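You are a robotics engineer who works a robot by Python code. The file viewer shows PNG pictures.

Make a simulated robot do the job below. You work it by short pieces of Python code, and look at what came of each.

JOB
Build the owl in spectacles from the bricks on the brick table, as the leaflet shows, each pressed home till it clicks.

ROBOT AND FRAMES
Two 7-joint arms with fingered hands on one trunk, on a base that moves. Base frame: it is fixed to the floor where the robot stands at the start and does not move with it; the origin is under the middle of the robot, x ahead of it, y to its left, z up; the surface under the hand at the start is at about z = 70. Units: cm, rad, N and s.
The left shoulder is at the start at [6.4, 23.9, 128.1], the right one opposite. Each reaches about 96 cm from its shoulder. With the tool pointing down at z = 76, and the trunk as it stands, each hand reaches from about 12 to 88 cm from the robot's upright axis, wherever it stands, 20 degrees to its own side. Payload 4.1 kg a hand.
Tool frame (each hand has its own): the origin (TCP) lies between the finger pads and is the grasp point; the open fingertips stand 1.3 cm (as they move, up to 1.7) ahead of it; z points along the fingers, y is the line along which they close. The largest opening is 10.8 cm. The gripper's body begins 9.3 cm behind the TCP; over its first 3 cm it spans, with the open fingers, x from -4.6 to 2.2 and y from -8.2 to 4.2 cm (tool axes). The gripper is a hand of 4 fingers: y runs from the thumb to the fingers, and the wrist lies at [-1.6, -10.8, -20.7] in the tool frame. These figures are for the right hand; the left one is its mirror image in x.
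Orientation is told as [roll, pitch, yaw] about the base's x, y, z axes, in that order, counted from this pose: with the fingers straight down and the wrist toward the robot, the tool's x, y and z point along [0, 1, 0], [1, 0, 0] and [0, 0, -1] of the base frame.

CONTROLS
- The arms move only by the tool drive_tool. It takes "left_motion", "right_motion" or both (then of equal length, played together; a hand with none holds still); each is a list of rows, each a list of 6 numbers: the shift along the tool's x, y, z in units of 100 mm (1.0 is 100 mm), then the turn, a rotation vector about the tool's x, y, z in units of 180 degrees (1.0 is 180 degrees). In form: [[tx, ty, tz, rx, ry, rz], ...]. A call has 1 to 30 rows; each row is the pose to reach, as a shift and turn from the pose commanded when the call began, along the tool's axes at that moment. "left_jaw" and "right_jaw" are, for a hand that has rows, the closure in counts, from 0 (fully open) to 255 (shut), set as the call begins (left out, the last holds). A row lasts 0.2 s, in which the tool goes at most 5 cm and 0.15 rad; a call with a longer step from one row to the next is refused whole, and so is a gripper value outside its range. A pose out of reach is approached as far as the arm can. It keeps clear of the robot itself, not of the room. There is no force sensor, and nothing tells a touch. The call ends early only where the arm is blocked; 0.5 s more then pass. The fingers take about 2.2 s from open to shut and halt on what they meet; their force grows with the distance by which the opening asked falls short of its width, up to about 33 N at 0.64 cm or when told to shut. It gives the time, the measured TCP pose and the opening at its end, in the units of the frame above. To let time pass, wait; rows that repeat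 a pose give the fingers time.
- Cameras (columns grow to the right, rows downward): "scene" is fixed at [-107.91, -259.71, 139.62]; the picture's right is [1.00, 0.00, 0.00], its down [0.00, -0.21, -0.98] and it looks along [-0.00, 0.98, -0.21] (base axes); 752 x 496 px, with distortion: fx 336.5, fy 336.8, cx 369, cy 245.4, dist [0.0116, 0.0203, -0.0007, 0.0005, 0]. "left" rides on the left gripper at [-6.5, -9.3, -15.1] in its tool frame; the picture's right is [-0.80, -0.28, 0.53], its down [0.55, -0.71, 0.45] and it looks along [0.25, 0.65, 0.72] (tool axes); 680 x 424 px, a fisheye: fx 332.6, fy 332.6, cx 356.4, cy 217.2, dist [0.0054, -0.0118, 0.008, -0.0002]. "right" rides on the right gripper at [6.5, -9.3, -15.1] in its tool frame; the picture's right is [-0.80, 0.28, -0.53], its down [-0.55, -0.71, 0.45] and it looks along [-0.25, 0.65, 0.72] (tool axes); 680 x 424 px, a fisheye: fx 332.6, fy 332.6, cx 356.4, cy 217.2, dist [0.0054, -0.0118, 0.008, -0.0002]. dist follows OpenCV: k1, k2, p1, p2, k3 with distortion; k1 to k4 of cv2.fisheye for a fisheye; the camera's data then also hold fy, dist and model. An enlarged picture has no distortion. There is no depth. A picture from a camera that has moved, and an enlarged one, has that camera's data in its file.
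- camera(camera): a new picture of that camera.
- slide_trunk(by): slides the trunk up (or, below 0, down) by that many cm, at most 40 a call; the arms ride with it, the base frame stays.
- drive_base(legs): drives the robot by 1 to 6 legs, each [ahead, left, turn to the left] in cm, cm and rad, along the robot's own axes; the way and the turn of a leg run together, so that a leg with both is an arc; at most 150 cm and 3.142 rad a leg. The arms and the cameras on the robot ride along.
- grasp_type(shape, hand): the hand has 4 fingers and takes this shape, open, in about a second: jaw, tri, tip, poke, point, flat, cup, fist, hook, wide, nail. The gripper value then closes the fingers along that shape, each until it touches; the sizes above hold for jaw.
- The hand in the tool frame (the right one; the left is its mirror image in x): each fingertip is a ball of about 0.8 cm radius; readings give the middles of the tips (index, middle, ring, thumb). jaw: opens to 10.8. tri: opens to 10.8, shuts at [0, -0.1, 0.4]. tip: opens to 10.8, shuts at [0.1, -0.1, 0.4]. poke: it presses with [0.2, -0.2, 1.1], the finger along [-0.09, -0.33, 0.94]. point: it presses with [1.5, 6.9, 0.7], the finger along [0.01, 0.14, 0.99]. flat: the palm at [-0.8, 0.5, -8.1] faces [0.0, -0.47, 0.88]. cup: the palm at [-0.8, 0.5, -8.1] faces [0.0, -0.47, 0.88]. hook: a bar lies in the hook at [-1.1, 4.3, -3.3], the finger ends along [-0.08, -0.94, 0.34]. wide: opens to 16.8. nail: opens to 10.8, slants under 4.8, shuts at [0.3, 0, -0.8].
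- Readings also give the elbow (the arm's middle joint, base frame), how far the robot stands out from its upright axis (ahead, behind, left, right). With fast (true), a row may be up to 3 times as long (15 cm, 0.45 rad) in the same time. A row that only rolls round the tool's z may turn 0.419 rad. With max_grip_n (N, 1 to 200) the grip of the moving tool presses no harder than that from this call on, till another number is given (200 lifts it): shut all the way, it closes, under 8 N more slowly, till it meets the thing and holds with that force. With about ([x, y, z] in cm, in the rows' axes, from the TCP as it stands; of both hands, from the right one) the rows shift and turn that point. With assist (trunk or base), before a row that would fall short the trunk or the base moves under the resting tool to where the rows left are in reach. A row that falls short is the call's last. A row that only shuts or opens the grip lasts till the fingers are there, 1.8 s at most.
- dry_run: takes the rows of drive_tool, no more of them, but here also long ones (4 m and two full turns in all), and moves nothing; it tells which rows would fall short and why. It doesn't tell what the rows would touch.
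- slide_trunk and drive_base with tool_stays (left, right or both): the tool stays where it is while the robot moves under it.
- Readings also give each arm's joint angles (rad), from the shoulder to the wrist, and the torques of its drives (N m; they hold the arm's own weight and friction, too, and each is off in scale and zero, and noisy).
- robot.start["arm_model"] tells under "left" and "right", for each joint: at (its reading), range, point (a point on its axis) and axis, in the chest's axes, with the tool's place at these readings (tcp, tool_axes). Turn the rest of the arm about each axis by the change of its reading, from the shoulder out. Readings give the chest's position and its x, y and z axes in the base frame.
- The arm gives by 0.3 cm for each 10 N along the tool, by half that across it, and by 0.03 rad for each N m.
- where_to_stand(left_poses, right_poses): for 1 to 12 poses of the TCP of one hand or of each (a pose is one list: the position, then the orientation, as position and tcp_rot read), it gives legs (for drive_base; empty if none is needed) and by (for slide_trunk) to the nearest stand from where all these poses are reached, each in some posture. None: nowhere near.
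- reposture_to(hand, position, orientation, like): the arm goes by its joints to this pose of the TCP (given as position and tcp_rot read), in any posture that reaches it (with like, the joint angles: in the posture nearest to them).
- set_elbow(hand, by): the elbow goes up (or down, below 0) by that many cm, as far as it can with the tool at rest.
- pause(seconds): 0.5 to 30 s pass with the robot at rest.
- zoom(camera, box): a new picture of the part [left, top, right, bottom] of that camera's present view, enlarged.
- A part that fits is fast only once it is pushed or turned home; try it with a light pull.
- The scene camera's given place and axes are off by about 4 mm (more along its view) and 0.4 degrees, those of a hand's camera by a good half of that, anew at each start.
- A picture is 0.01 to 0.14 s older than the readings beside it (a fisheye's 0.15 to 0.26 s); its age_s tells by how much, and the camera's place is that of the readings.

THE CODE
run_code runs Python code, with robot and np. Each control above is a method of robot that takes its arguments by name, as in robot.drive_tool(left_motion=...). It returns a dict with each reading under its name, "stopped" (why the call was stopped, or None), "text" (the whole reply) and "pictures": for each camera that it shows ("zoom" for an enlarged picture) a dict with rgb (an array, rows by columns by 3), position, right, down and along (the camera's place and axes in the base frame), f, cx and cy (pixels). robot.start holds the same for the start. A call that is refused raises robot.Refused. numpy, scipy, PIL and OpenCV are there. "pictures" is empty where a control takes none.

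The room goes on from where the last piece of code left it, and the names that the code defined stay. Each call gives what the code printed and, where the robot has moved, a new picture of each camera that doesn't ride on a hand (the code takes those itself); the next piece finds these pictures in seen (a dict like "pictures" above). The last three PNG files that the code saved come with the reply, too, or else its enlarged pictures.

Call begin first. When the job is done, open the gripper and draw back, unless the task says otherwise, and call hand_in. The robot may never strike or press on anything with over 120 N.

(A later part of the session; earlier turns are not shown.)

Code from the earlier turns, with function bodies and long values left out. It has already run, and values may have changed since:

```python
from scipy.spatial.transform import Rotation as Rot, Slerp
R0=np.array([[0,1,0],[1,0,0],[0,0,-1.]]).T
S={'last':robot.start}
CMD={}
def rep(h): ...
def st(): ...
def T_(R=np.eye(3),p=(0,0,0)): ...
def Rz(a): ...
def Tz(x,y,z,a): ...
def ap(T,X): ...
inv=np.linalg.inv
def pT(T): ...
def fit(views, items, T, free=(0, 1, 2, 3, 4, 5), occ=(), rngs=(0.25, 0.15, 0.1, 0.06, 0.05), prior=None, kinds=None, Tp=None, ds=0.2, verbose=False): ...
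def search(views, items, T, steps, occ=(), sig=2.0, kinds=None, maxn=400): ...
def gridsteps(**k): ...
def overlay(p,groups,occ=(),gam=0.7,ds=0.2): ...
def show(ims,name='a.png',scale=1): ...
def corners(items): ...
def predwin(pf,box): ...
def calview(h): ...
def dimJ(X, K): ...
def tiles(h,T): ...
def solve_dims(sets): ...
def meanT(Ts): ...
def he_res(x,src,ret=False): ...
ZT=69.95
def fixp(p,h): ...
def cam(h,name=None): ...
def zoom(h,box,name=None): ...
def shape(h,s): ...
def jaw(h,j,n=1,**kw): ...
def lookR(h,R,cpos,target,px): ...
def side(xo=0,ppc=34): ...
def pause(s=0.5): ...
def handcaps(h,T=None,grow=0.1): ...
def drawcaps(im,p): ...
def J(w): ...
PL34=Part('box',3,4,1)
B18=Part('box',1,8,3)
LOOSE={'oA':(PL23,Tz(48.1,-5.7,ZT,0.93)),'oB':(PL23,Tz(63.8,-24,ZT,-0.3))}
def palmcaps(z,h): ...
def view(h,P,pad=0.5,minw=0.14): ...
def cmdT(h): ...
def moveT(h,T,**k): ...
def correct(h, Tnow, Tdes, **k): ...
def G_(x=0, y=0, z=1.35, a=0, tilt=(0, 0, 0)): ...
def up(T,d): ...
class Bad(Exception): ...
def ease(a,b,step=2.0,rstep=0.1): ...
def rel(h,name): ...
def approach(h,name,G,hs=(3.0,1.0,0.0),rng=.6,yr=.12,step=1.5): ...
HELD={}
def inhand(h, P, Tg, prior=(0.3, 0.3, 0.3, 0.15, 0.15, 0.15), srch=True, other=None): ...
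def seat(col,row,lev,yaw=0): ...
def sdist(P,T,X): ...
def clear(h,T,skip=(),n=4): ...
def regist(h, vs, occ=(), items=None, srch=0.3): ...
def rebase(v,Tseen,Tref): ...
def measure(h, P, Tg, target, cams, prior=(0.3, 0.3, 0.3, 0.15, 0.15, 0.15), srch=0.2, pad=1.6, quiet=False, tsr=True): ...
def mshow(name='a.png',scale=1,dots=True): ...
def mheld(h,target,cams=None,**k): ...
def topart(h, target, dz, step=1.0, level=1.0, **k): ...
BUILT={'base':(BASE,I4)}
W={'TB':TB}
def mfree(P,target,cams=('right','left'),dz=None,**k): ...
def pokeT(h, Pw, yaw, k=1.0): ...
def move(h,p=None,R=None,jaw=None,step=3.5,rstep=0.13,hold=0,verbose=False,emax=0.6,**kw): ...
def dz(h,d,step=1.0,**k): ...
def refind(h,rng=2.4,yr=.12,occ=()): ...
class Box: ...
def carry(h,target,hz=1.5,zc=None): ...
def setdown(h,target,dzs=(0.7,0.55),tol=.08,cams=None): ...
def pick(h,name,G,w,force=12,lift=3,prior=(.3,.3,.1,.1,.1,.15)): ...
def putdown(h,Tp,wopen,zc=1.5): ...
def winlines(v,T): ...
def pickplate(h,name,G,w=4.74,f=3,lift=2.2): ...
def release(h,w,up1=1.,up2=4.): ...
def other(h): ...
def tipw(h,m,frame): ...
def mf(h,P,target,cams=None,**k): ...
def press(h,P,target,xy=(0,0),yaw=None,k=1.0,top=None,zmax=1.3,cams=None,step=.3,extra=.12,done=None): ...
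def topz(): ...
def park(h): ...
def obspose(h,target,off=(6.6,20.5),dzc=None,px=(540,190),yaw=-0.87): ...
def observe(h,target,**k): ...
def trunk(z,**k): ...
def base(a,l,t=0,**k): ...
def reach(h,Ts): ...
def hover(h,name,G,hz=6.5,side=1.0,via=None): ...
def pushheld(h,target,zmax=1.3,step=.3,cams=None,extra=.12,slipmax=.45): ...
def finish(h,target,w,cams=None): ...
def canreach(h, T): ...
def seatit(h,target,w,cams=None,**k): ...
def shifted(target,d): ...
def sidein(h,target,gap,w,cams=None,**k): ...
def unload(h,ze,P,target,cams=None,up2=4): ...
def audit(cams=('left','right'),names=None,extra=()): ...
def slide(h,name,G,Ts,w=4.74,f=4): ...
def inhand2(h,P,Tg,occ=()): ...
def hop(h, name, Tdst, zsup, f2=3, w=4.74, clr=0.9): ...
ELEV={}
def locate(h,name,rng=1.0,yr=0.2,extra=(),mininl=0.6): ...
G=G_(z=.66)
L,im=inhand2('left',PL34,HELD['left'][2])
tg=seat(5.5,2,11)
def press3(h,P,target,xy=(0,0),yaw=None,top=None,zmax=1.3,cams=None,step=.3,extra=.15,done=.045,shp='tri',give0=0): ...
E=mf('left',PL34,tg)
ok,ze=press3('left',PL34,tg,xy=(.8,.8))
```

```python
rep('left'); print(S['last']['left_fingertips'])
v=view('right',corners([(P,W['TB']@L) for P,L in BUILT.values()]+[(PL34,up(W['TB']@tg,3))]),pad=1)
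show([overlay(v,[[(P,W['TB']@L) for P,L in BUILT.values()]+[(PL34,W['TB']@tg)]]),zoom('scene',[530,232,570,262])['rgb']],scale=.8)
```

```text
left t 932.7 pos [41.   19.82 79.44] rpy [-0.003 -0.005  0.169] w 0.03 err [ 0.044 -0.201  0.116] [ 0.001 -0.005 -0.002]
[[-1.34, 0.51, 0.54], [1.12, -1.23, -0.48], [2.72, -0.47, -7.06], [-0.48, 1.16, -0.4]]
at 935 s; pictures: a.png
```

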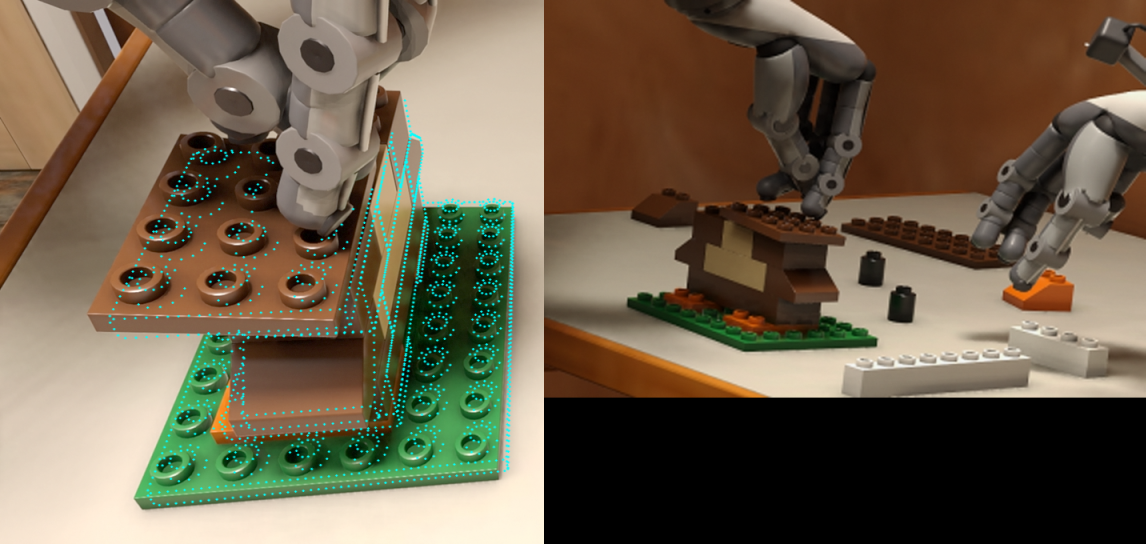

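```python
dz('left',5,1); jaw('left',J(4)); pause()
refind('right',1.2,.08,occ=[(PL34,W['TB']@tg)])
E=measure('left',PL34,W['TB']@tg@T_(p=(0,0,.3)),tg,('left','right'))
ok,ze=press('left',PL34,tg,xy=(.8,.8),k=1.15,zmax=1.0,extra=.15); print(ok,ze,S['last']['left_fingertips'][0])
E=unload('left',ze,PL34,tg); mshow('c.png',.6)
```

```text
refind [39.891 21.865 69.971  0.     0.     0.106] 1285 0.84
   left model [39.787 21.746 70.04   0.107] 1468 0.83   right model [39.891 21.864 69.971  0.106] 1958 0.87
  part-seat [ 0.004 -0.001  0.317  0.049  0.092  0.005] 1011 0.82 sd [0.006 0.006 0.008]
clear [(0.33, 'M:bB'), (0.84, 'M:t22'), (2.24, 'M:t24'), (2.5, 'M:s2')]
  part-seat [-0.004  0.014  0.317  0.059  0.101  0.002] 824 0.95 sd [0.005 0.005 0.006]
  part-seat [-0.006  0.009  0.302  0.034  0.105  0.001] 784 0.94 sd [0.005 0.006 0.007]
     tip [0.916 0.813 1.784] give 0.25 base [39.826 21.779  0.106]
  part-seat [-0.01   0.004  0.266  0.018  0.104  0.   ] 781 0.91 sd [0.005 0.006 0.007]
     tip [0.928 0.809 1.732] give 0.48 base [39.806 21.771  0.107]
  part-seat [0.013 0.015 0.246 0.009 0.114 0.009] 785 0.74 sd [0.007 0.007 0.007]
     tip [1.018 0.85  1.738] give 0.80 base [39.709 21.798  0.106]
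  part-seat [-0.068 -0.002  0.171  0.005  0.102  0.002] 756 0.47 sd [0.012 0.009 0.012]
     tip [0.999 0.863 1.665] give 0.89 base [39.8   21.743  0.107]
  part-seat [-0.018 -0.004  0.036  0.006  0.024  0.002] 792 0.58 sd [0.009 0.008 0.012]
     tip [0.824 0.89  1.706] give 0.94 base [39.83  21.769  0.108]
True 1.0870001376409788 [-0.24, 0.24, 0.46]
   left model [39.813 21.712 70.064  0.107] 1350 0.9   right model [39.832 21.802 69.977  0.104] 1984 0.87
  part-seat [-0.    -0.004 -0.014  0.003 -0.004  0.002] 1018 0.97 sd [0.004 0.005 0.005]
at 959 s; pictures: scene, c.png
```

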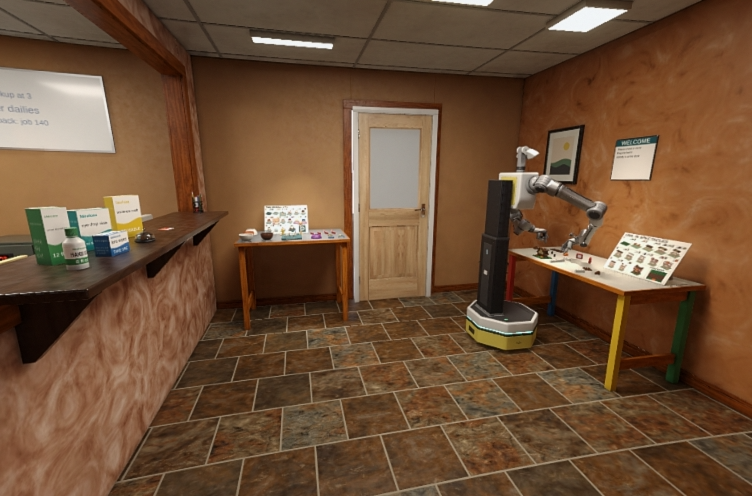

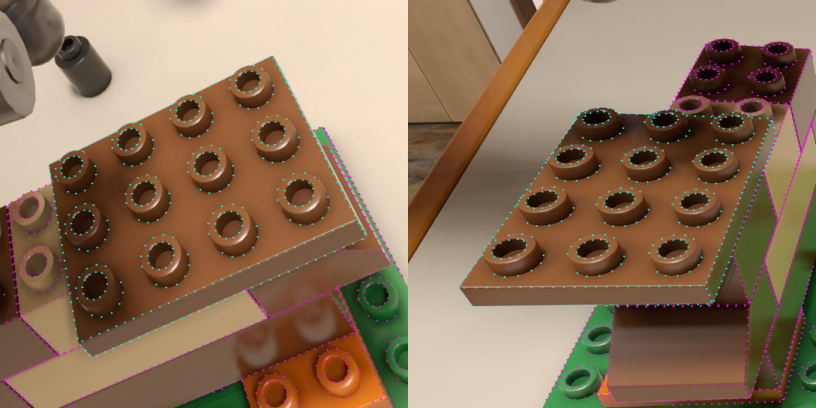

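```python
BUILT['pA']=(PL34,tg)
src=open('lib3.py').read()
old="    E=inv(Tref@target)@T\n"
new='''    if info['inl']<.8:
        best=(T,info); T1=T
        for d in ((0,0,0),(0,.05,0),(0,-.05,0),(.05,0,0),(-.05,0,0),(0,0,-.15),'seat'):
            T=Tref@target if d=='seat' else T1@dT(np.array([0,0,d[2],d[0],d[1],0]))
            if d=='seat' and np.linalg.norm(T[:3,3]-T1[:3,3])>.5: continue
            T,info=fit(views,[(P,I4)],T,occ=occ,prior=prior,Tp=Tg,rngs=(.2,.15,.1,.06,.05,.05),ds=.15)
            if info['inl']>best[1]['inl']: best=(T,info)
            if info['inl']>.86: break
        T,info=best
'''+old
assert old in src; src=src.replace(old,new); open('lib3.py','w').write(src); exec(src)
park('left'); park('right'); shape('right','tri'); jaw('right',J(5.8),max_grip_n=4)
G=G_(z=1.33); hover('right','pB',G,hz=6); im=locate('right','pB',.8,.16); locate('right','wA',.4,.08,mininl=0); st()
Tn=LOOSE['wA'][1]@Tz(0.3,-9.5,0,0); print(pT(Tn),clear('right',Tn@G_(z=.1),skip=['pB']))
im=slide('right','pB',G,[Tn]); show([im],scale=.5)
```

```text
pB [ 53.794 -16.258  70.014   0.      0.     -0.318] 440 0.95 0.0101
wA [54.852 11.574 69.951  0.     0.     0.266] 63 0.51 0.0138
left [41.91 49.86 85.81] [-0.002 -0.005 -0.001] q [ 0.878  1.335 -2.018  2.211 -0.347 -0.86   2.   ] elb [20.15, 74.69, 128.26] w 0.0
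right [ 53.4  -16.89  77.3 ] [-0.002  0.001 -0.31 ] q [ 0.569  1.223 -1.772  2.023 -0.166 -1.147  2.33 ] elb [36.99, -39.85, 120.56] w 5.86
chest [6.21, 13.46, 132.54] [5.79, 13.35, 0.176]
[57.639  2.487 69.951  0.     0.     0.266] [(-1.11, 'table'), (2.31, 'gB'), (5.28, 'w18'), (5.46, 'wA')]
[(0.18, 'table'), (6.45, 's4'), (6.49, 'wB')]
pB [ 53.795 -16.259  70.015   0.      0.     -0.318] 440 0.95 0.0097
pB [ 53.779 -16.283  69.972   0.      0.     -0.318] 399 0.9 0.0097
  rel [-0.033 -0.086  2.795 -0.003 -0.     0.   ]
pB [ 53.744 -16.244  69.982   0.      0.     -0.318] 345 0.95 0.0117
  rel [-0.012  0.002  1.365 -0.001 -0.    -0.   ]
[(0.07, 'table'), (2.79, 'gB'), (5.12, 'wA')]
pB [57.335  2.183 70.01   0.     0.     0.269] 396 0.92 0.0124
at 988 s; pictures: scene, a.png
```

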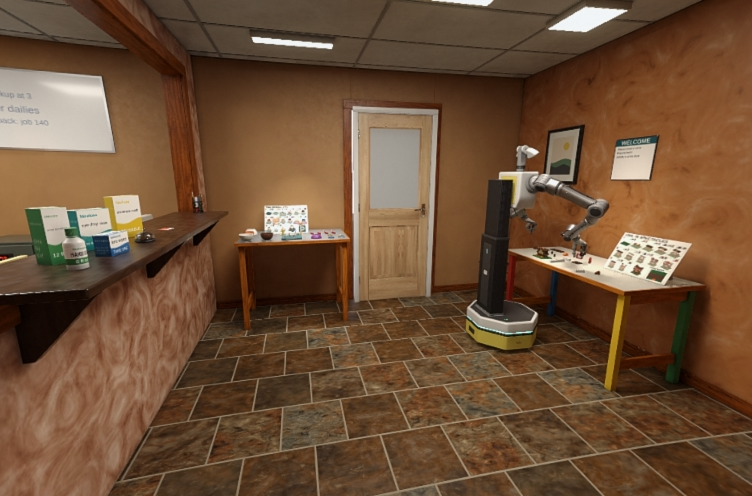

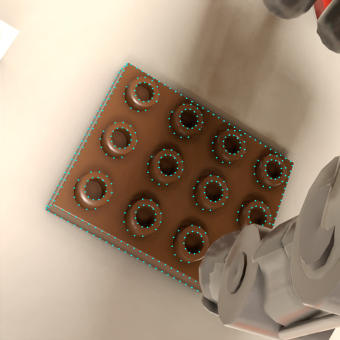

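```python
shape('right','nail'); jaw('right',J(5.5),max_grip_n=5); pause()
locate('right','wA',.4,.08); Td=LOOSE['wA'][1]@Tz(.1,0,0,0)
print(clear('right',LOOSE['pB'][1]@G_(z=.1),skip=['pB']),clear('right',up(Td@G_(z=.35),2.32),skip=['pB']))
im,v=hop('right','pB',Td,2.32,clr=1.1)
L,im2=inhand2('right',PL34,inv(G_(z=.45))@T_(Rot.from_rotvec([-.15,0,0]).as_matrix())); print(pT(inv(LOOSE['wA'][1])@S['vright']['tool']@L))
show([im2,v['rgb']],scale=.7)
```

```text
wA [54.834 11.424 69.99   0.     0.     0.258] 221 0.98 0.01
[(-0.23, 'table'), (2.22, 'gB'), (5.07, 'w18'), (6.11, 'wA')] [(2.1, 'wA'), (2.14, 'w18'), (2.32, 'table'), (6.71, 'gA')]
pB [57.337  2.183 70.002  0.     0.     0.269] 380 0.94 0.0129
pB [57.36   2.258 69.994  0.     0.     0.27 ] 379 0.85 0.0128
  rel [-0.014 -0.107  2.375  0.001 -0.004  0.001]
pB [57.351  2.245 69.987  0.     0.     0.269] 325 0.87 0.0127
  rel [ 0.025  0.044  1.03   0.    -0.001 -0.005]
pB [57.213  2.228 69.966  0.     0.     0.271] 329 0.9 0.0113
  rel [ 0.14  -0.096  0.457  0.001  0.002 -0.006]
pB [57.282  2.326 69.984  0.     0.     0.273] 302 0.89 0.012
[ 0.064 -0.093  0.11   0.002 -0.002 -0.001] [[-0.04, 2.94, -0.82], [-0.91, -0.37, -5.82], [-2.68, -0.66, -6.73], [-0.18, -3.0, -0.87]]
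4.3
right t 1000.7 pos [54.92 11.35 73.  ] rpy [0.102 0.002 0.255] w 3.93 err [-0.109 -0.015  0.064] [-0.001 -0.001  0.001]
[[0.07, 2.7, -0.71], [-0.87, -0.4, -5.8], [-2.73, -0.59, -6.5], [-0.02, -2.83, -0.87]]
inhand [-0.05   0.046 -0.537 -0.154  0.03  -0.001] 301 0.93
[-0.02  -0.037  2.49  -0.052  0.031  0.   ]
at 1001 s; pictures: scene, a.png
```

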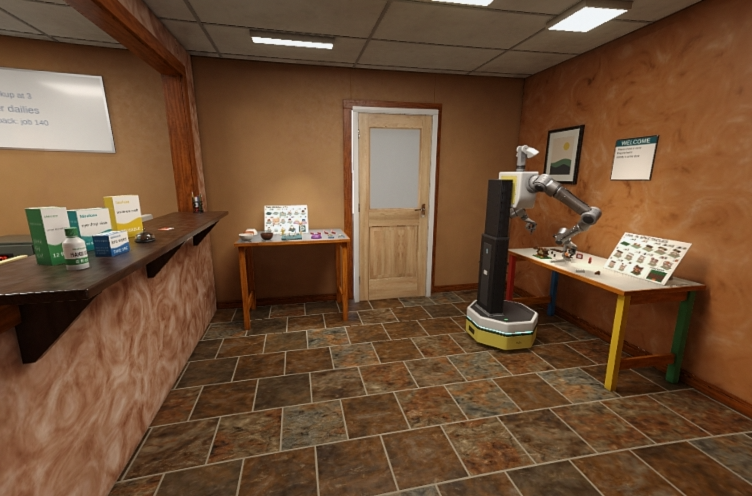

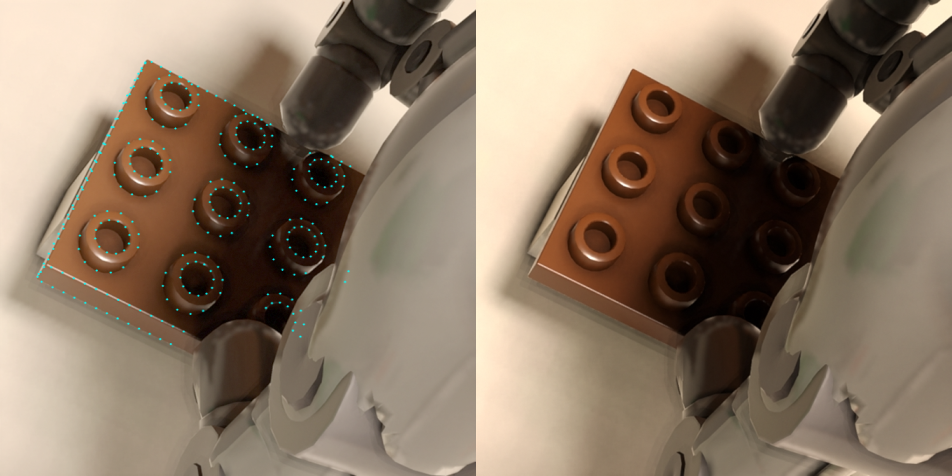

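```python
dz('right',-.13,.2); jaw('right',J(5.4),max_grip_n=5); dz('right',5,1.5); shape('right','tri'); jaw('right',J(5.9),max_grip_n=200)
move('right',R=[0,0,.258]); pause(1)
LOOSE['pB']=(PL34,up(LOOSE['wA'][1],2.3)); ELEV['pB']=(.3,.05)
im=locate('right','pB',.6,.08); e=pT(inv(LOOSE['wA'][1])@LOOSE['pB'][1]); print(e); show([im],scale=.6)
if np.abs(e[3:5]).max()<.04:
    ELEV['pB']=(.06,.01); G=G_(z=.66); pick('right','pB',G,4.74,force=10,lift=2,prior=(.3,.3,.15,.15,.15,.15)); ELEV.pop('pB')
```

```text
pB [54.766 11.361 72.254 -0.007  0.11   0.273] 401 0.94 0.0114
[-0.082 -0.044  2.264 -0.007  0.11   0.015]
at 1008 s; pictures: scene, a.png
```

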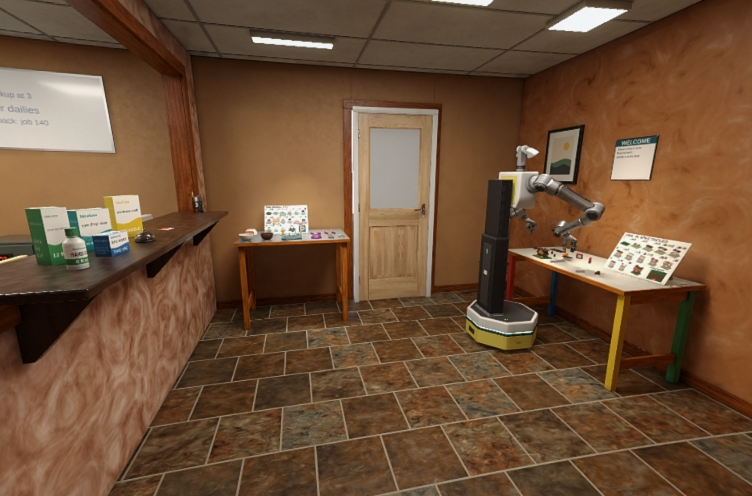

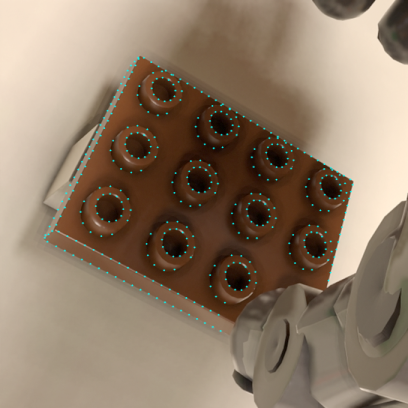

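```python
ELEV['pB']=(.08,.02); G=G_(z=.66); pick('right','pB',G,4.74,force=10,lift=1.5,prior=(.3,.3,.15,.15,.15,.15)); ELEV.pop('pB')
zoom('scene',[548,240,593,270],'b.png');
```

```text
[(1.35, 'table'), (2.01, 'wA'), (2.33, 'w18'), (7.52, 'gA')]
pB [54.755 11.358 72.272 -0.008  0.112  0.273] 400 0.94 0.0111
pB [54.804 11.359 72.332 -0.01   0.11   0.273] 410 0.91 0.0112
  rel [-0.401 -0.024  3.634  0.005  0.    -0.005]
pB [54.769 11.482 72.353 -0.011  0.109  0.272] 333 0.91 0.0113
  rel [ 0.025 -0.007  0.625  0.003  0.002  0.005]
4.11 [[0.89, 2.79, 0.37], [-0.93, 2.78, 0.35], [-2.66, -0.41, -7.16], [-0.3, -3.12, 0.28]]
inhand [-0.244  0.043 -0.634 -0.013 -0.017  0.004] {'n': 301, 'inl': 0.95, 'rms': 0.0106, 'sd': array([0.038, 0.019, 0.055, 0.01 , 0.01 , 0.005])}
at 1016 s; pictures: scene, a.png, b.png
```

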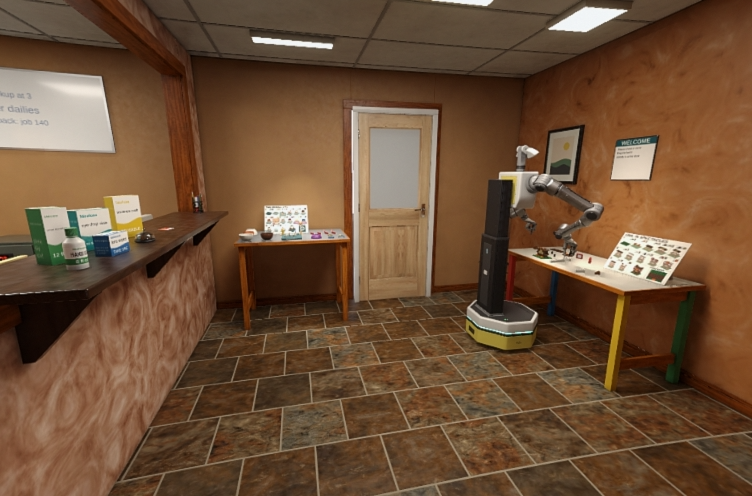

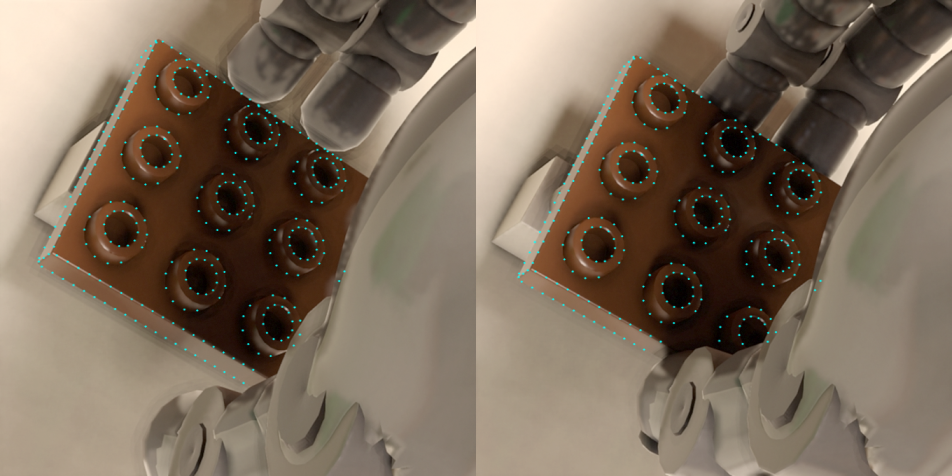

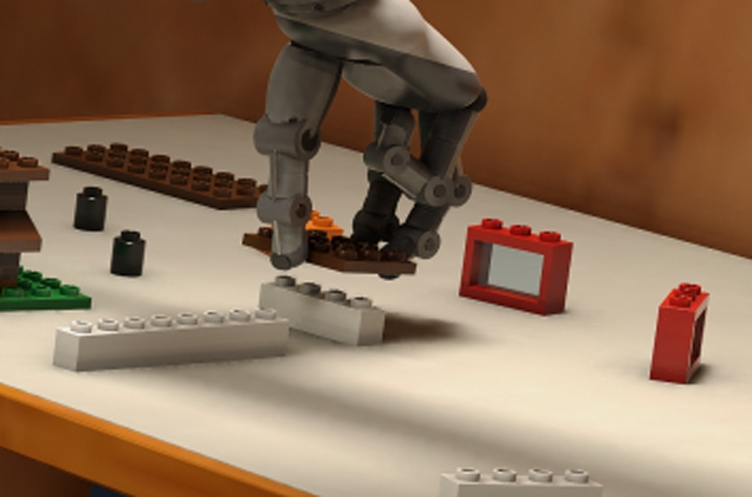

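```python
tg=seat(1.5,2,11)
carry('right',shifted(tg,(0,.5,0)),hz=1.6,zc=82); observe('left',tg); pause(); st()
E=mheld('right',tg); topart('right',shifted(tg,(0,.3,0)),.6,step=.5); pause(); E=mheld('right',tg,quiet=True)
E=setdown('right',tg,dzs=(.5,))
dz('right',0.15-E[2,3],.2,emax=1); pause(); E=mheld('right',tg,quiet=True); mshow(scale=.7)
```

```text
place [38.88  25.281 77.619  0.013  0.017  0.104] [(0.04, 'M:bA'), (0.62, 'M:t22'), (1.47, 'M:t24'), (1.5, 'M:s3')]
obs [49.863 33.237 76.703] [-0.455 -0.115 -0.973] [(5.76, 'rB'), (5.77, 'table'), (8.4, 'hand')]
left [50.02 33.3  76.61] [-0.452 -0.115 -0.974] q [ 0.84   0.829 -1.775  1.382 -0.276  0.473  1.566] elb [31.39, 65.11, 115.65] w 0.0
right [38.81 25.34 78.99] [0.011 0.017 0.102] q [ 0.782  0.234 -1.906  1.957  0.08  -1.777  2.194] elb [44.57, -6.99, 104.8] w 4.18
chest [6.26, 13.48, 132.36] [5.79, 13.35, 0.176]
   right model [39.688 21.782 69.992  0.105] 1194 0.84   left model [39.816 21.994 70.111  0.109] 1896 0.79
  part-seat [ 0.006  0.472  1.414  0.04   0.015 -0.007] 796 0.88 sd [0.006 0.007 0.007]
  part-seat [-0.005  0.308  0.599  0.001 -0.001  0.011] 777 0.9 sd [0.006 0.007 0.007]
  part-seat [ 0.022 -0.034  0.527 -0.034 -0.004 -0.001] 786 0.88 sd [0.006 0.007 0.007]
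  part-seat [-0.022 -0.028  0.542  0.003  0.001  0.007] 782 0.89 sd [0.006 0.007 0.007]
  part-seat [ 0.002  0.005  0.333 -0.016  0.     0.003] 794 0.9 sd [0.006 0.006 0.007]
at 1033 s; pictures: scene, a.png
```

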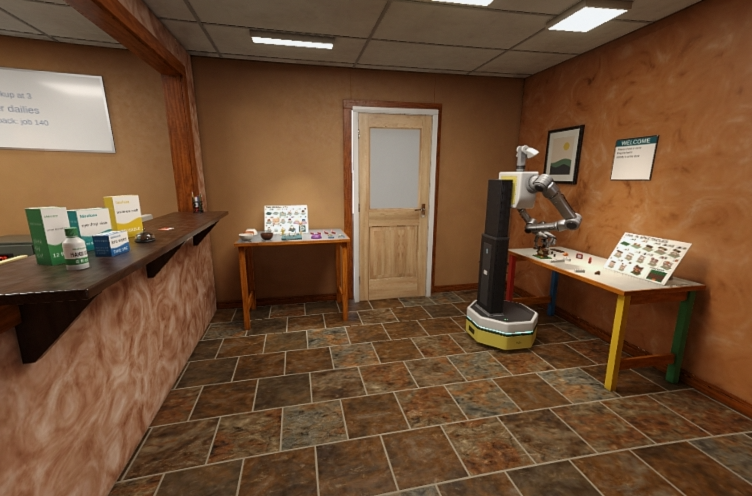

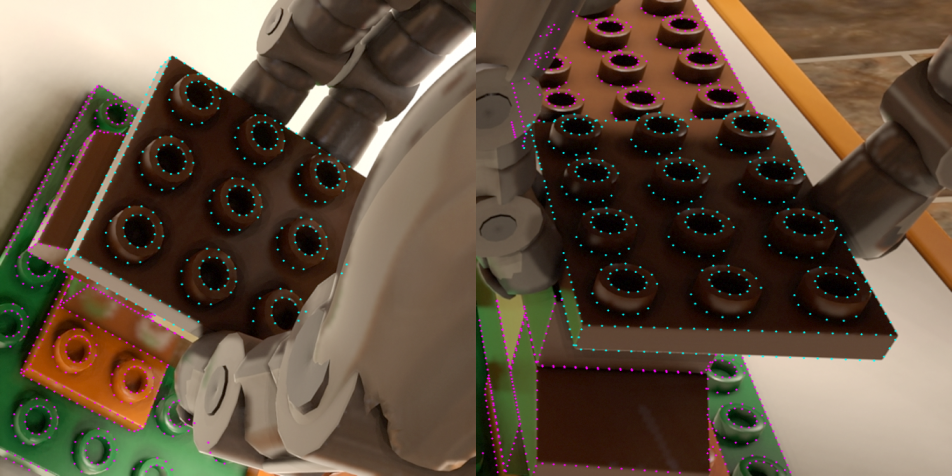

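```python
release('right',5.9); E=mf('right',PL34,tg)
ok,ze=press('right',PL34,tg,xy=(.75,-.8),k=1.15,zmax=1.0,extra=.15); print(ok,ze,S['last']['right_fingertips'][0])
E=unload('right',ze,PL34,tg); mshow('c.png',.6)
```

```text
right model [39.751 21.789 70.059  0.107] 1233 0.86   left model [39.788 22.034 70.115  0.111] 2158 0.82
  part-seat [-0.002  0.005  0.329 -0.014  0.     0.003] 955 0.92 sd [0.004 0.006 0.006]
clear [(0.37, 'M:bA'), (0.94, 'M:t22'), (1.8, 'M:pA'), (2.27, 'M:t24')]
  part-seat [-0.     0.002  0.335 -0.016  0.001  0.005] 828 0.93 sd [0.005 0.006 0.006]
  part-seat [ 0.001 -0.     0.328 -0.004  0.018  0.004] 785 0.9 sd [0.005 0.007 0.006]
     tip [ 0.764 -0.817  2.066] give 0.21 base [39.694 21.88   0.108]
  part-seat [-0.009  0.009  0.302  0.002  0.115  0.004] 776 0.9 sd [0.005 0.006 0.007]
     tip [ 0.919 -0.708  1.804] give 0.47 base [39.672 21.821  0.109]
  part-seat [-0.008  0.009  0.287 -0.003  0.12   0.004] 780 0.87 sd [0.005 0.007 0.007]
     tip [ 0.974 -0.779  1.757] give 0.70 base [39.78  21.709  0.107]
  part-seat [-0.005  0.008  0.282 -0.003  0.118  0.004] 778 0.88 sd [0.005 0.007 0.007]
     tip [ 1.022 -0.721  1.798] give 0.93 base [39.742 21.779  0.108]
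  part-seat [ 0.004  0.01  -0.008 -0.005  0.001  0.005] 781 0.91 sd [0.005 0.007 0.006]
     tip [ 0.741 -0.692  1.621] give 0.96 base [39.712 21.805  0.107]
True 1.1125973487692646 [0.23, 0.0, 0.34]
   right model [39.492 21.853 70.062  0.112] 1399 0.84   left model [39.611 22.043 70.112  0.116] 2358 0.81
  part-seat [-0.002  0.003 -0.009 -0.004  0.002  0.004] 1015 0.93 sd [0.004 0.005 0.005]
at 1055 s; pictures: scene, c.png
```

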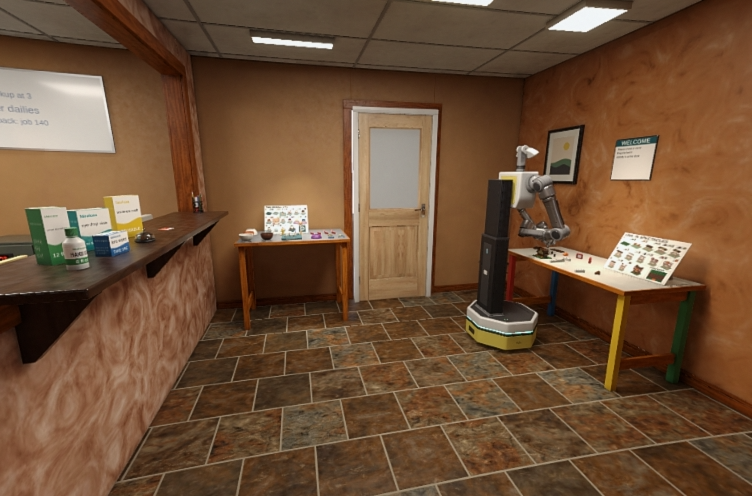

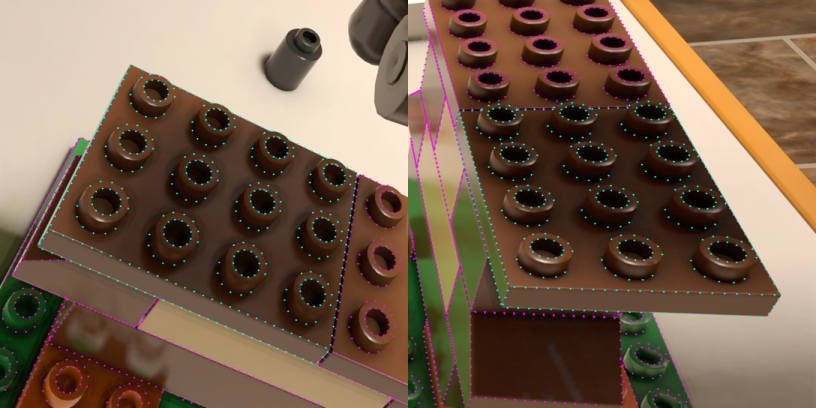

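```python
BUILT['pB']=(PL34,tg)
park('right'); shape('right','tri'); jaw('right',J(3.4),max_grip_n=200)
G=G_(z=1.65,a=np.pi); move('right',[44,0,83],[0,0,1.1]); hover('right','w18',G,hz=6); st()
pick('right','w18',G,1.54,force=25,lift=4)
tg=seat(3.5,3,12)
dz('right',8,2); move('right',[44,5,84],[0,0,.9])
carry('right',tg,hz=1.5,zc=84); observe('left',tg); pause(); st()
E=mheld('right',tg); mshow('b.png',.6)
```

```text
left [49.91 33.17 76.55] [-0.452 -0.115 -0.974] q [ 0.838  0.831 -1.775  1.384 -0.276  0.473  1.566] elb [31.08, 65.14, 115.26] w 0.0
right [44.46  5.54 77.46] [0.001 0.006 1.816] q [ 1.047  0.929 -2.169  1.909 -0.192 -0.072  0.929] elb [49.8, -28.12, 122.55] w 3.38
chest [6.39, 13.45, 132.39] [5.79, 13.35, 0.176]
[(0.43, 'table'), (5.1, 'M:s2'), (5.31, 'M:pA'), (6.35, 'M:base')]
w18 [43.852  5.315 69.948  0.     0.    -1.326] 269 0.93 0.0085
w18 [43.706  5.291 69.968  0.     0.    -1.326] 279 0.9 0.0105
  rel [ 0.02   0.065  4.654  0.001 -0.003  3.141]
w18 [43.696  5.397 69.966  0.     0.    -1.325] 269 0.89 0.0096
  rel [-0.013 -0.015  1.783  0.001 -0.003  3.14 ]
0.85 [[1.1, 1.15, 0.38], [-0.83, 1.03, 0.38], [-2.73, -0.58, -7.03], [-0.01, -1.57, 0.24]]
inhand [-0.248  0.051 -1.693  0.007 -0.016 -3.124] {'n': 241, 'inl': 0.87, 'rms': 0.01, 'sd': array([0.037, 0.016, 0.055, 0.009, 0.009, 0.006])}
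place [40.061 21.984 79.326  0.007 -0.016 -3.048] [(0.38, 'M:pB'), (0.44, 'M:pA'), (1.02, 'M:t22'), (1.27, 'M:bA')]
obs [50.271 32.752 77.468] [-0.462 -0.18  -0.937] [(6.1, 'rB'), (6.54, 'table'), (9.01, 'rA')]
left [50.28 32.81 77.24] [-0.459 -0.182 -0.937] q [ 0.782  0.848 -1.696  1.412 -0.253  0.466  1.513] elb [29.52, 65.91, 114.75] w 0.0
right [39.99 22.   80.71] [ 0.011 -0.019 -3.051] q [ 1.464  0.19  -2.283  1.422 -0.574  0.805  0.848] elb [54.9, 2.88, 126.46] w 0.92
chest [6.44, 13.58, 132.34] [5.79, 13.35, 0.176]
   right model [39.769 21.937 70.044  0.112] 2321 0.84   left model [39.631 21.96  70.009  0.115] 2661 0.79
  part-seat [-0.294 -0.027  1.404 -0.007 -0.022 -0.041] 668 0.82 sd [0.01  0.011 0.01 ]
at 1092 s; pictures: scene, a.png, b.png
```

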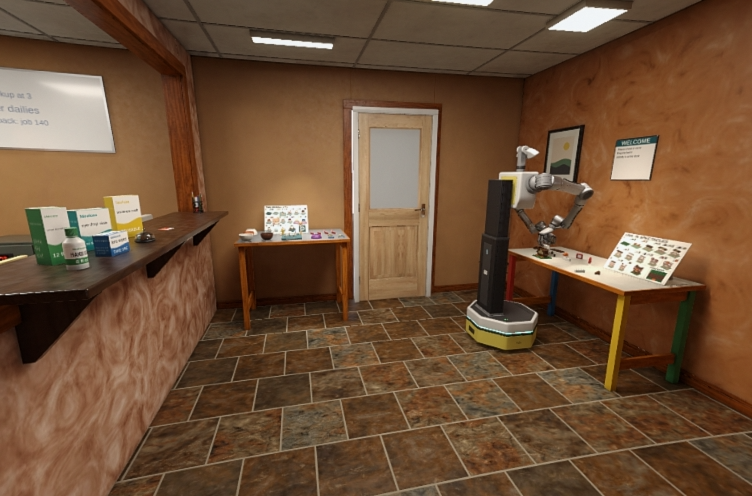

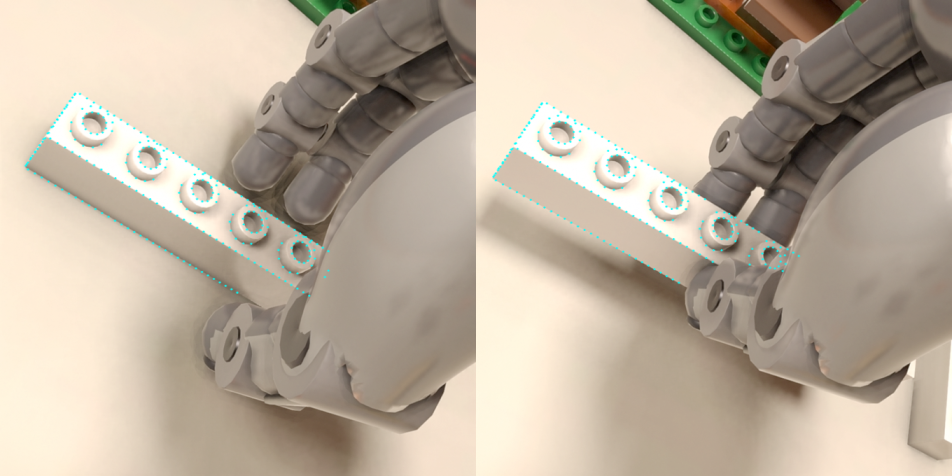

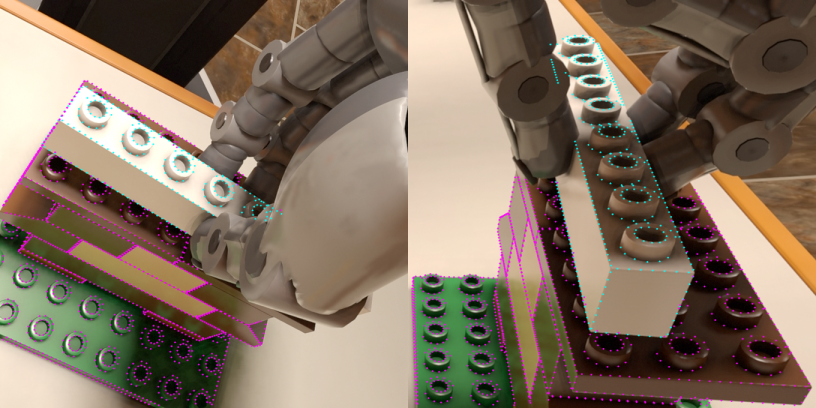

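```python
seatit('right',tg,3.2,extra=.25); st()
```

```text
part-seat [-0.043  0.031  0.604  0.009 -0.007 -0.013] 680 0.89 sd [0.009 0.011 0.01 ]
  part-seat [ 0.057 -0.009  0.469  0.038  0.004  0.022] 672 0.64 sd [0.012 0.015 0.014]
     give 0.15 slip 0.08 base [39.871 21.967  0.114]
Traceback (most recent call last):
  File "code103", line 1, in <module>
    seatit('right',tg,3.2,extra=.25); st()
    ~~~~~~^^^^^^^^^^^^^^^^^^^^^^^^^^
  File "code65", line 3, in seatit
    E=setdown(h,target,dzs=(.6,),cams=cams); ok=pushheld(h,target,cams=cams,**k)
                                                ~~~~~~~~^^^^^^^^^^^^^^^^^^^^^^^^
  File "code62", line 6, in pushheld
    E=mheld(h,target,cams,quiet=True,tsr=False); m=W['last']; ze=m['tool'][2,3]-CMD[h][0][2]-z00; sl=(L0[:3,3]-HELD[h][2][:3,3])[2]; e=pT(E)
Bad: model fit
at 1097 s; pictures: scene, bad.png
```

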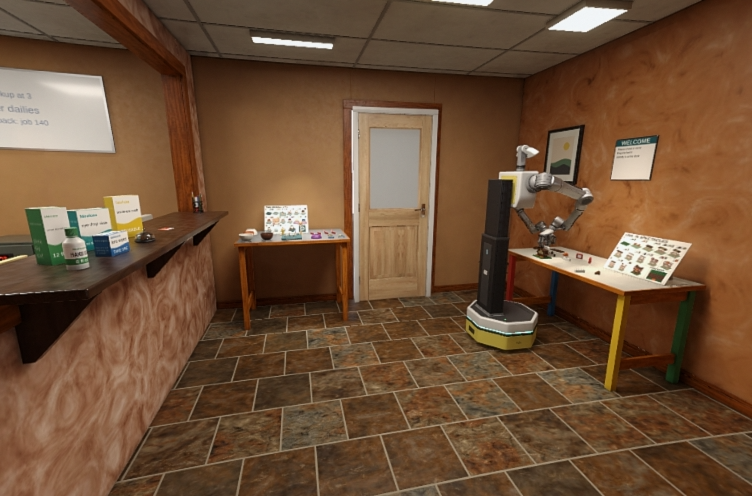

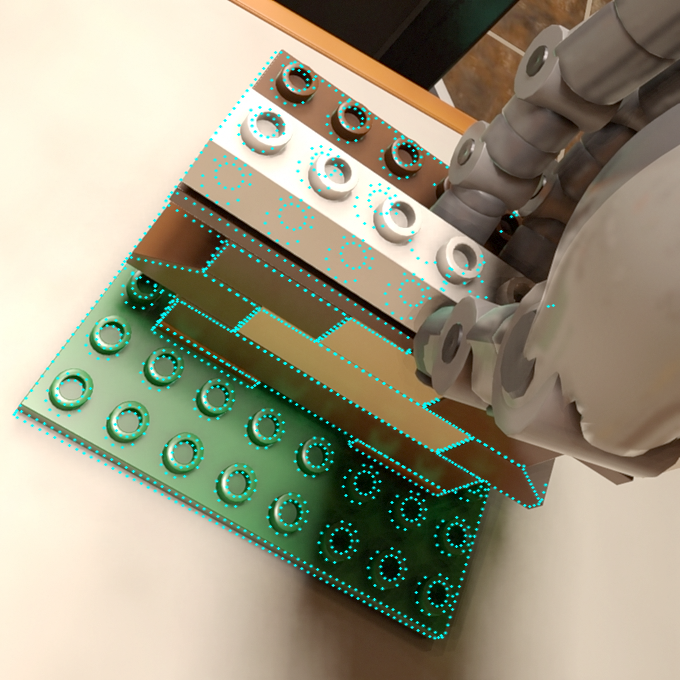

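```python
v1=view('left',corners([(P,W['TB']@L) for P,L in BUILT.values()]+[(B18,W['TB']@tg)]),pad=.5); rep('right')
dz('right',.35,.2,emax=2); pause(); rep('right')
v2=view('left',corners([(P,W['TB']@L) for P,L in BUILT.values()]+[(B18,W['TB']@tg)]),pad=.5)
show([overlay(v,[[(P,W['TB']@L) for P,L in BUILT.values()],[(B18,W['TB']@tg@T_(p=(0,0,.34)))]]) for v in (v1,v2)],'b.png')
E=mheld('right',tg); mshow()
```

```text
right t 1096.9 pos [40.3  22.05 79.58] rpy [ 0.    -0.038 -3.015] w 0.87 err [-0.087  0.023  0.255] [-0.     0.    -0.008]
right t 1098.5 pos [40.34 21.93 79.71] rpy [ 0.003 -0.038 -3.011] w 0.88 err [-0.047 -0.097  0.035] [-0.003 -0.    -0.004]
   right model [39.811 21.815 70.053  0.145] 2241 0.84   left model [39.668 21.781 69.963  0.128] 2502 0.45Traceback (most recent call last):
  File "code104", line 6, in <module>
    E=mheld('right',tg); mshow()
Bad: model fit
at 1099 s; pictures: scene, b.png, bad.png
```

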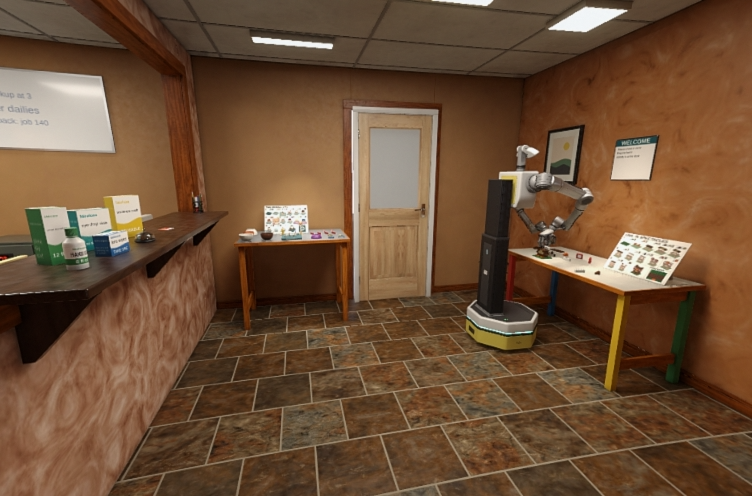

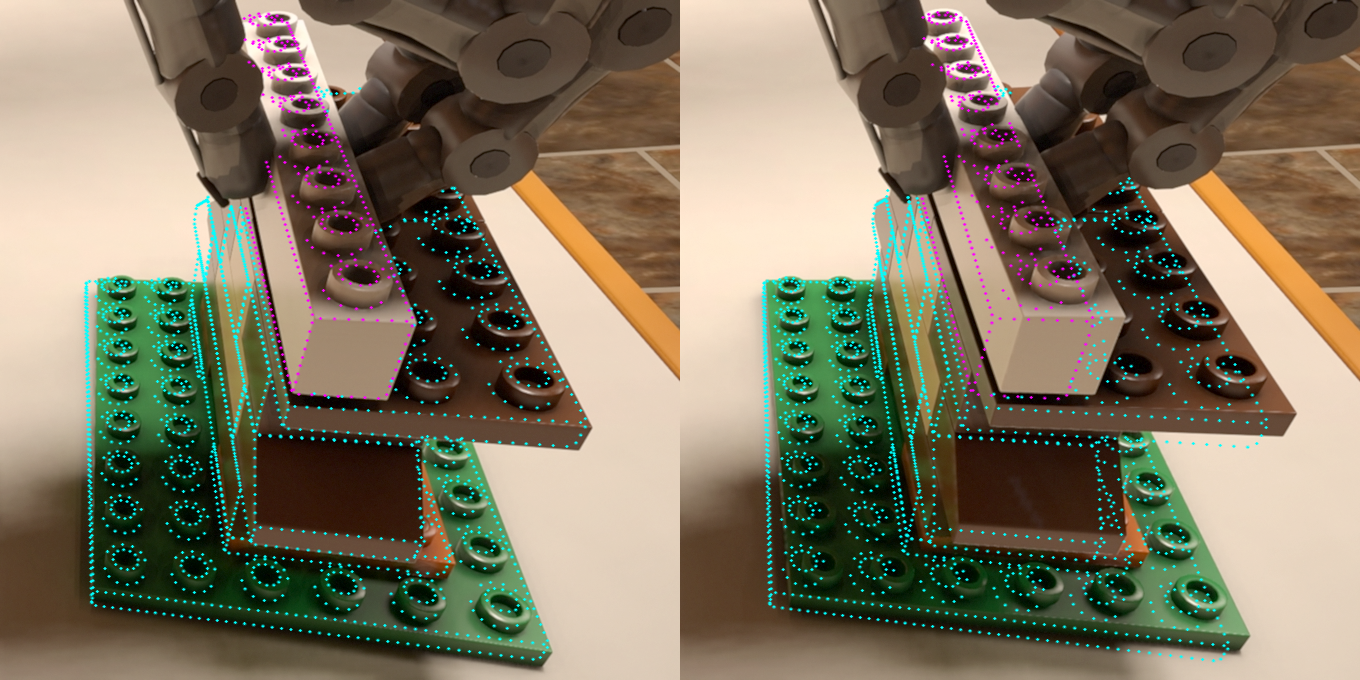

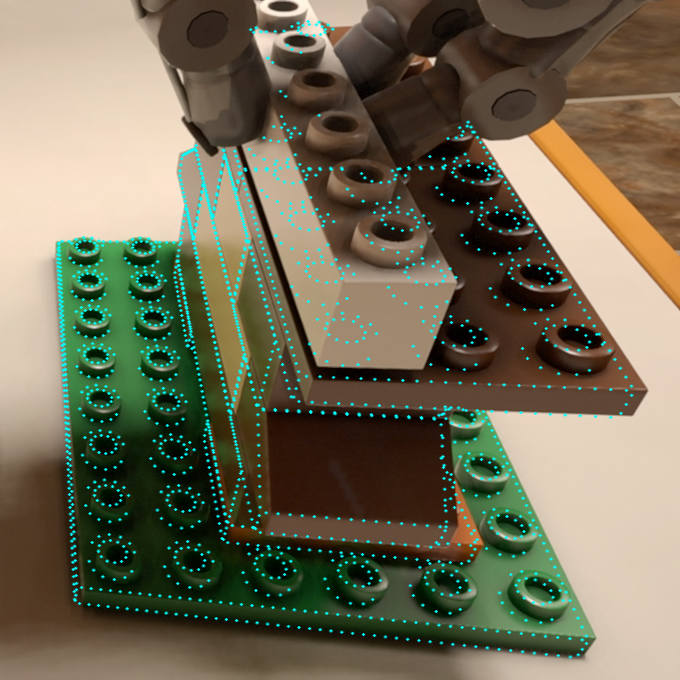

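```python
def regist(h,vs,occ=(),items=None,srch=0.3):
    items=list(BUILT.values()) if items is None else items
    TBp=W['TB']; T=TBp; kw=dict(occ=occ,prior=[3,3,.08,.004,.004,.2],Tp=Tz(TBp[0,3],TBp[1,3],ZT,pT(TBp)[5]),rngs=(.12,.08,.05,.05),ds=.25)
    if srch: T,s=search(vs,items,T,gridsteps(x=(srch,.075),y=(srch,.075)),occ=occ,maxn=250)
    T,info=fit(vs,items,T,**kw)
    if info['inl']<.74:
        T2,s=search(vs,items,TBp,gridsteps(x=(.56,.08),y=(.56,.08),rz=(.06,.015)),occ=occ,maxn=250)
        T2,i2=fit(vs,items,T2,**kw)
        if i2['inl']>info['inl']: T,info=T2,i2
    return T,info
W['TB']=Tz(39.75,21.85,ZT,.145)
E=mheld('right',tg)
ok=pushheld('right',tg,extra=.25); print(ok); mshow(scale=.7)
```

```text
right model [39.812 21.811 70.058  0.146] 2240 0.86   left model [39.631 21.806 70.011  0.148] 2484 0.79
  part-seat [ 0.01   0.013  0.327 -0.001 -0.001  0.003] 666 0.91 sd [0.009 0.009 0.01 ]
  part-seat [ 0.01   0.012  0.327 -0.002  0.001  0.003] 670 0.91 sd [0.009 0.009 0.01 ]
     give 0.09 slip 0.04 base [39.744 21.862  0.147]
  part-seat [ 0.011  0.015  0.323 -0.001  0.003  0.002] 672 0.91 sd [0.009 0.009 0.01 ]
     give 0.35 slip 0.07 base [39.75  21.832  0.149]
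  part-seat [ 0.015  0.016  0.296 -0.004  0.004  0.002] 701 0.9 sd [0.009 0.009 0.01 ]
     give 0.55 slip 0.15 base [39.81  21.822  0.145]
  part-seat [ 0.011  0.013  0.284 -0.004  0.008  0.003] 689 0.91 sd [0.009 0.009 0.01 ]
     give 0.79 slip 0.20 base [39.719 21.839  0.147]
  part-seat [ 0.01   0.011  0.159 -0.021  0.017  0.002] 723 0.88 sd [0.009 0.009 0.01 ]
     give 0.90 slip 0.22 base [39.756 21.903  0.148]
  part-seat [ 0.     0.013  0.153 -0.022  0.019  0.003] 724 0.88 sd [0.009 0.009 0.01 ]
     give 1.10 slip 0.23 base [39.767 21.904  0.148]
  part-seat [ 0.007  0.011  0.148 -0.022  0.021  0.002] 719 0.88 sd [0.009 0.009 0.01 ]
     give 1.29 slip 0.23 base [39.757 21.902  0.149]
  part-seat [-0.003  0.009  0.138 -0.021  0.017  0.003] 719 0.89 sd [0.009 0.009 0.009]
     give 1.47 slip 0.25 base [39.765 21.928  0.149]
False
at 1112 s; pictures: scene, a.png
```

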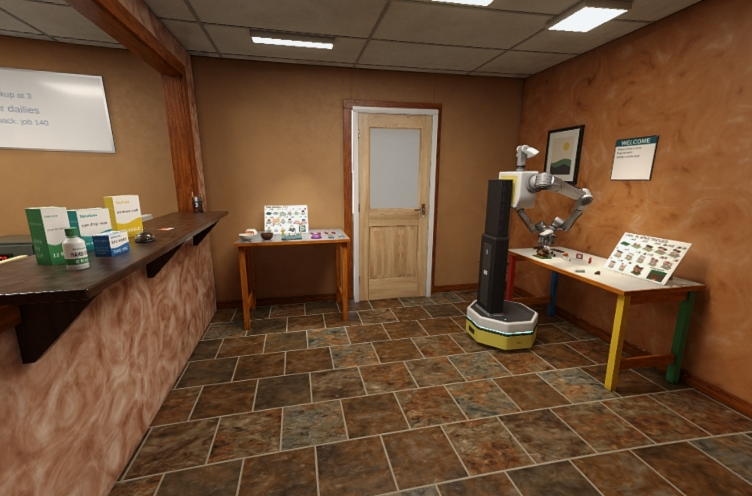

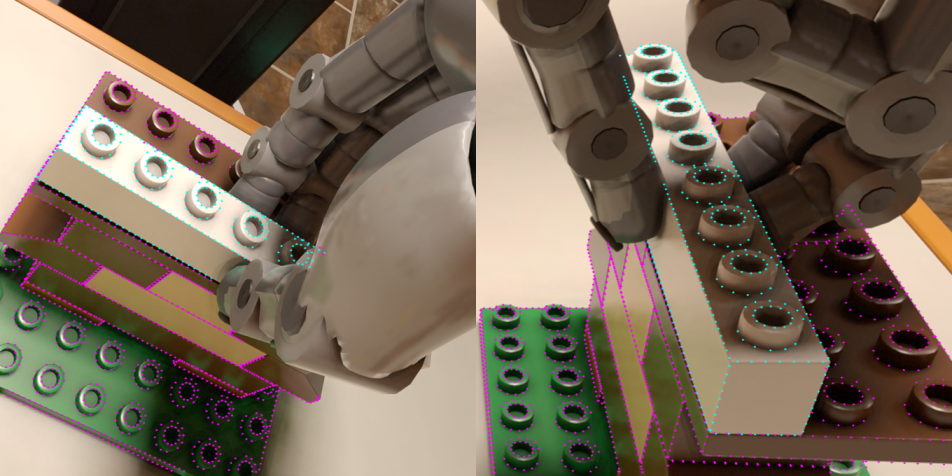

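```python
release('right',3.2); E=mf('right',B18,tg)
dz('right',3); move('right',[47,4,86],[0,0,2.2]); move('right',[50,6,86],[0,0,1.3]); st()
dz('left',9,2); observe('right',tg); move('left',[43,30,86],[0,-.2,.15]); pause()
ok,ze=press('left',B18,tg,xy=(0,-3.2),k=1.15,zmax=1.0,extra=.2); print(ok,ze,S['last']['left_fingertips'][0])
E=unload('left',ze,B18,tg); mshow('c.png',.6)
```

```text
right model [39.646 21.864 69.986  0.146] 2622 0.81   left model [39.504 21.852 70.022  0.15 ] 2846 0.77
  part-seat [-0.009  0.01   0.138 -0.02   0.015  0.004] 809 0.93 sd [0.007 0.009 0.01 ]
left [50.21 32.59 77.15] [-0.457 -0.178 -0.938] q [ 0.775  0.84  -1.695  1.395 -0.25   0.471  1.504] elb [29.51, 65.4, 114.86] w 0.0
right [49.87  5.99 86.05] [0.002 0.001 1.299] q [ 1.241  1.028 -2.241  2.058 -0.471 -0.346  1.695] elb [50.78, -29.41, 130.01] w 3.35
chest [6.29, 13.36, 132.65] [5.79, 13.35, 0.176]
obs [52.636 14.456 77.452] [ 0.47  -0.184  1.198] [(4.16, 'wA'), (5.92, 'table'), (7.62, 'rA')]
clear [(1.38, 'M:pA'), (2.01, 'M:bB'), (2.59, 'M:t22'), (3.32, 'M:pB')]
  part-seat [-0.003  0.007  0.139 -0.019  0.013  0.001] 548 0.94 sd [0.007 0.009 0.009]
  part-seat [-0.007  0.006  0.139 -0.02   0.015  0.001] 506 0.94 sd [0.007 0.009 0.009]
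     tip [ 0.142 -3.037  2.952] give 0.18 base [39.626 21.595  0.149]
  part-seat [ 0.052  0.017  0.122 -0.019 -0.012  0.003] 521 0.84 sd [0.008 0.009 0.009]
     tip [-0.021 -3.094  2.887] give 0.42 base [39.513 21.561  0.15 ]
  part-seat [-0.007  0.01   0.074  0.     0.084  0.   ] 487 0.95 sd [0.007 0.009 0.01 ]
     tip [ 0.276 -3.104  2.704] give 0.38 base [39.541 21.716  0.149]
  part-seat [-0.008  0.009  0.066  0.003  0.072  0.   ] 498 0.95 sd [0.007 0.009 0.009]
     tip [ 0.171 -3.116  2.719] give 0.54 base [39.518 21.709  0.15 ]
  part-seat [ 0.001  0.006  0.044  0.008  0.002 -0.001] 504 0.94 sd [0.007 0.009 0.009]
     tip [ 0.012 -3.114  2.661] give 0.67 base [39.488 21.646  0.15 ]
True 0.868085738563704 [-0.33, -0.09, 0.35]
   left model [39.551 21.739 70.027  0.15 ] 1724 0.92   right model [39.615 21.672 69.918  0.149] 2843 0.87
  part-seat [-0.001  0.006  0.033  0.007 -0.001 -0.   ] 839 0.94 sd [0.006 0.007 0.005]
at 1149 s; pictures: scene, c.png
```

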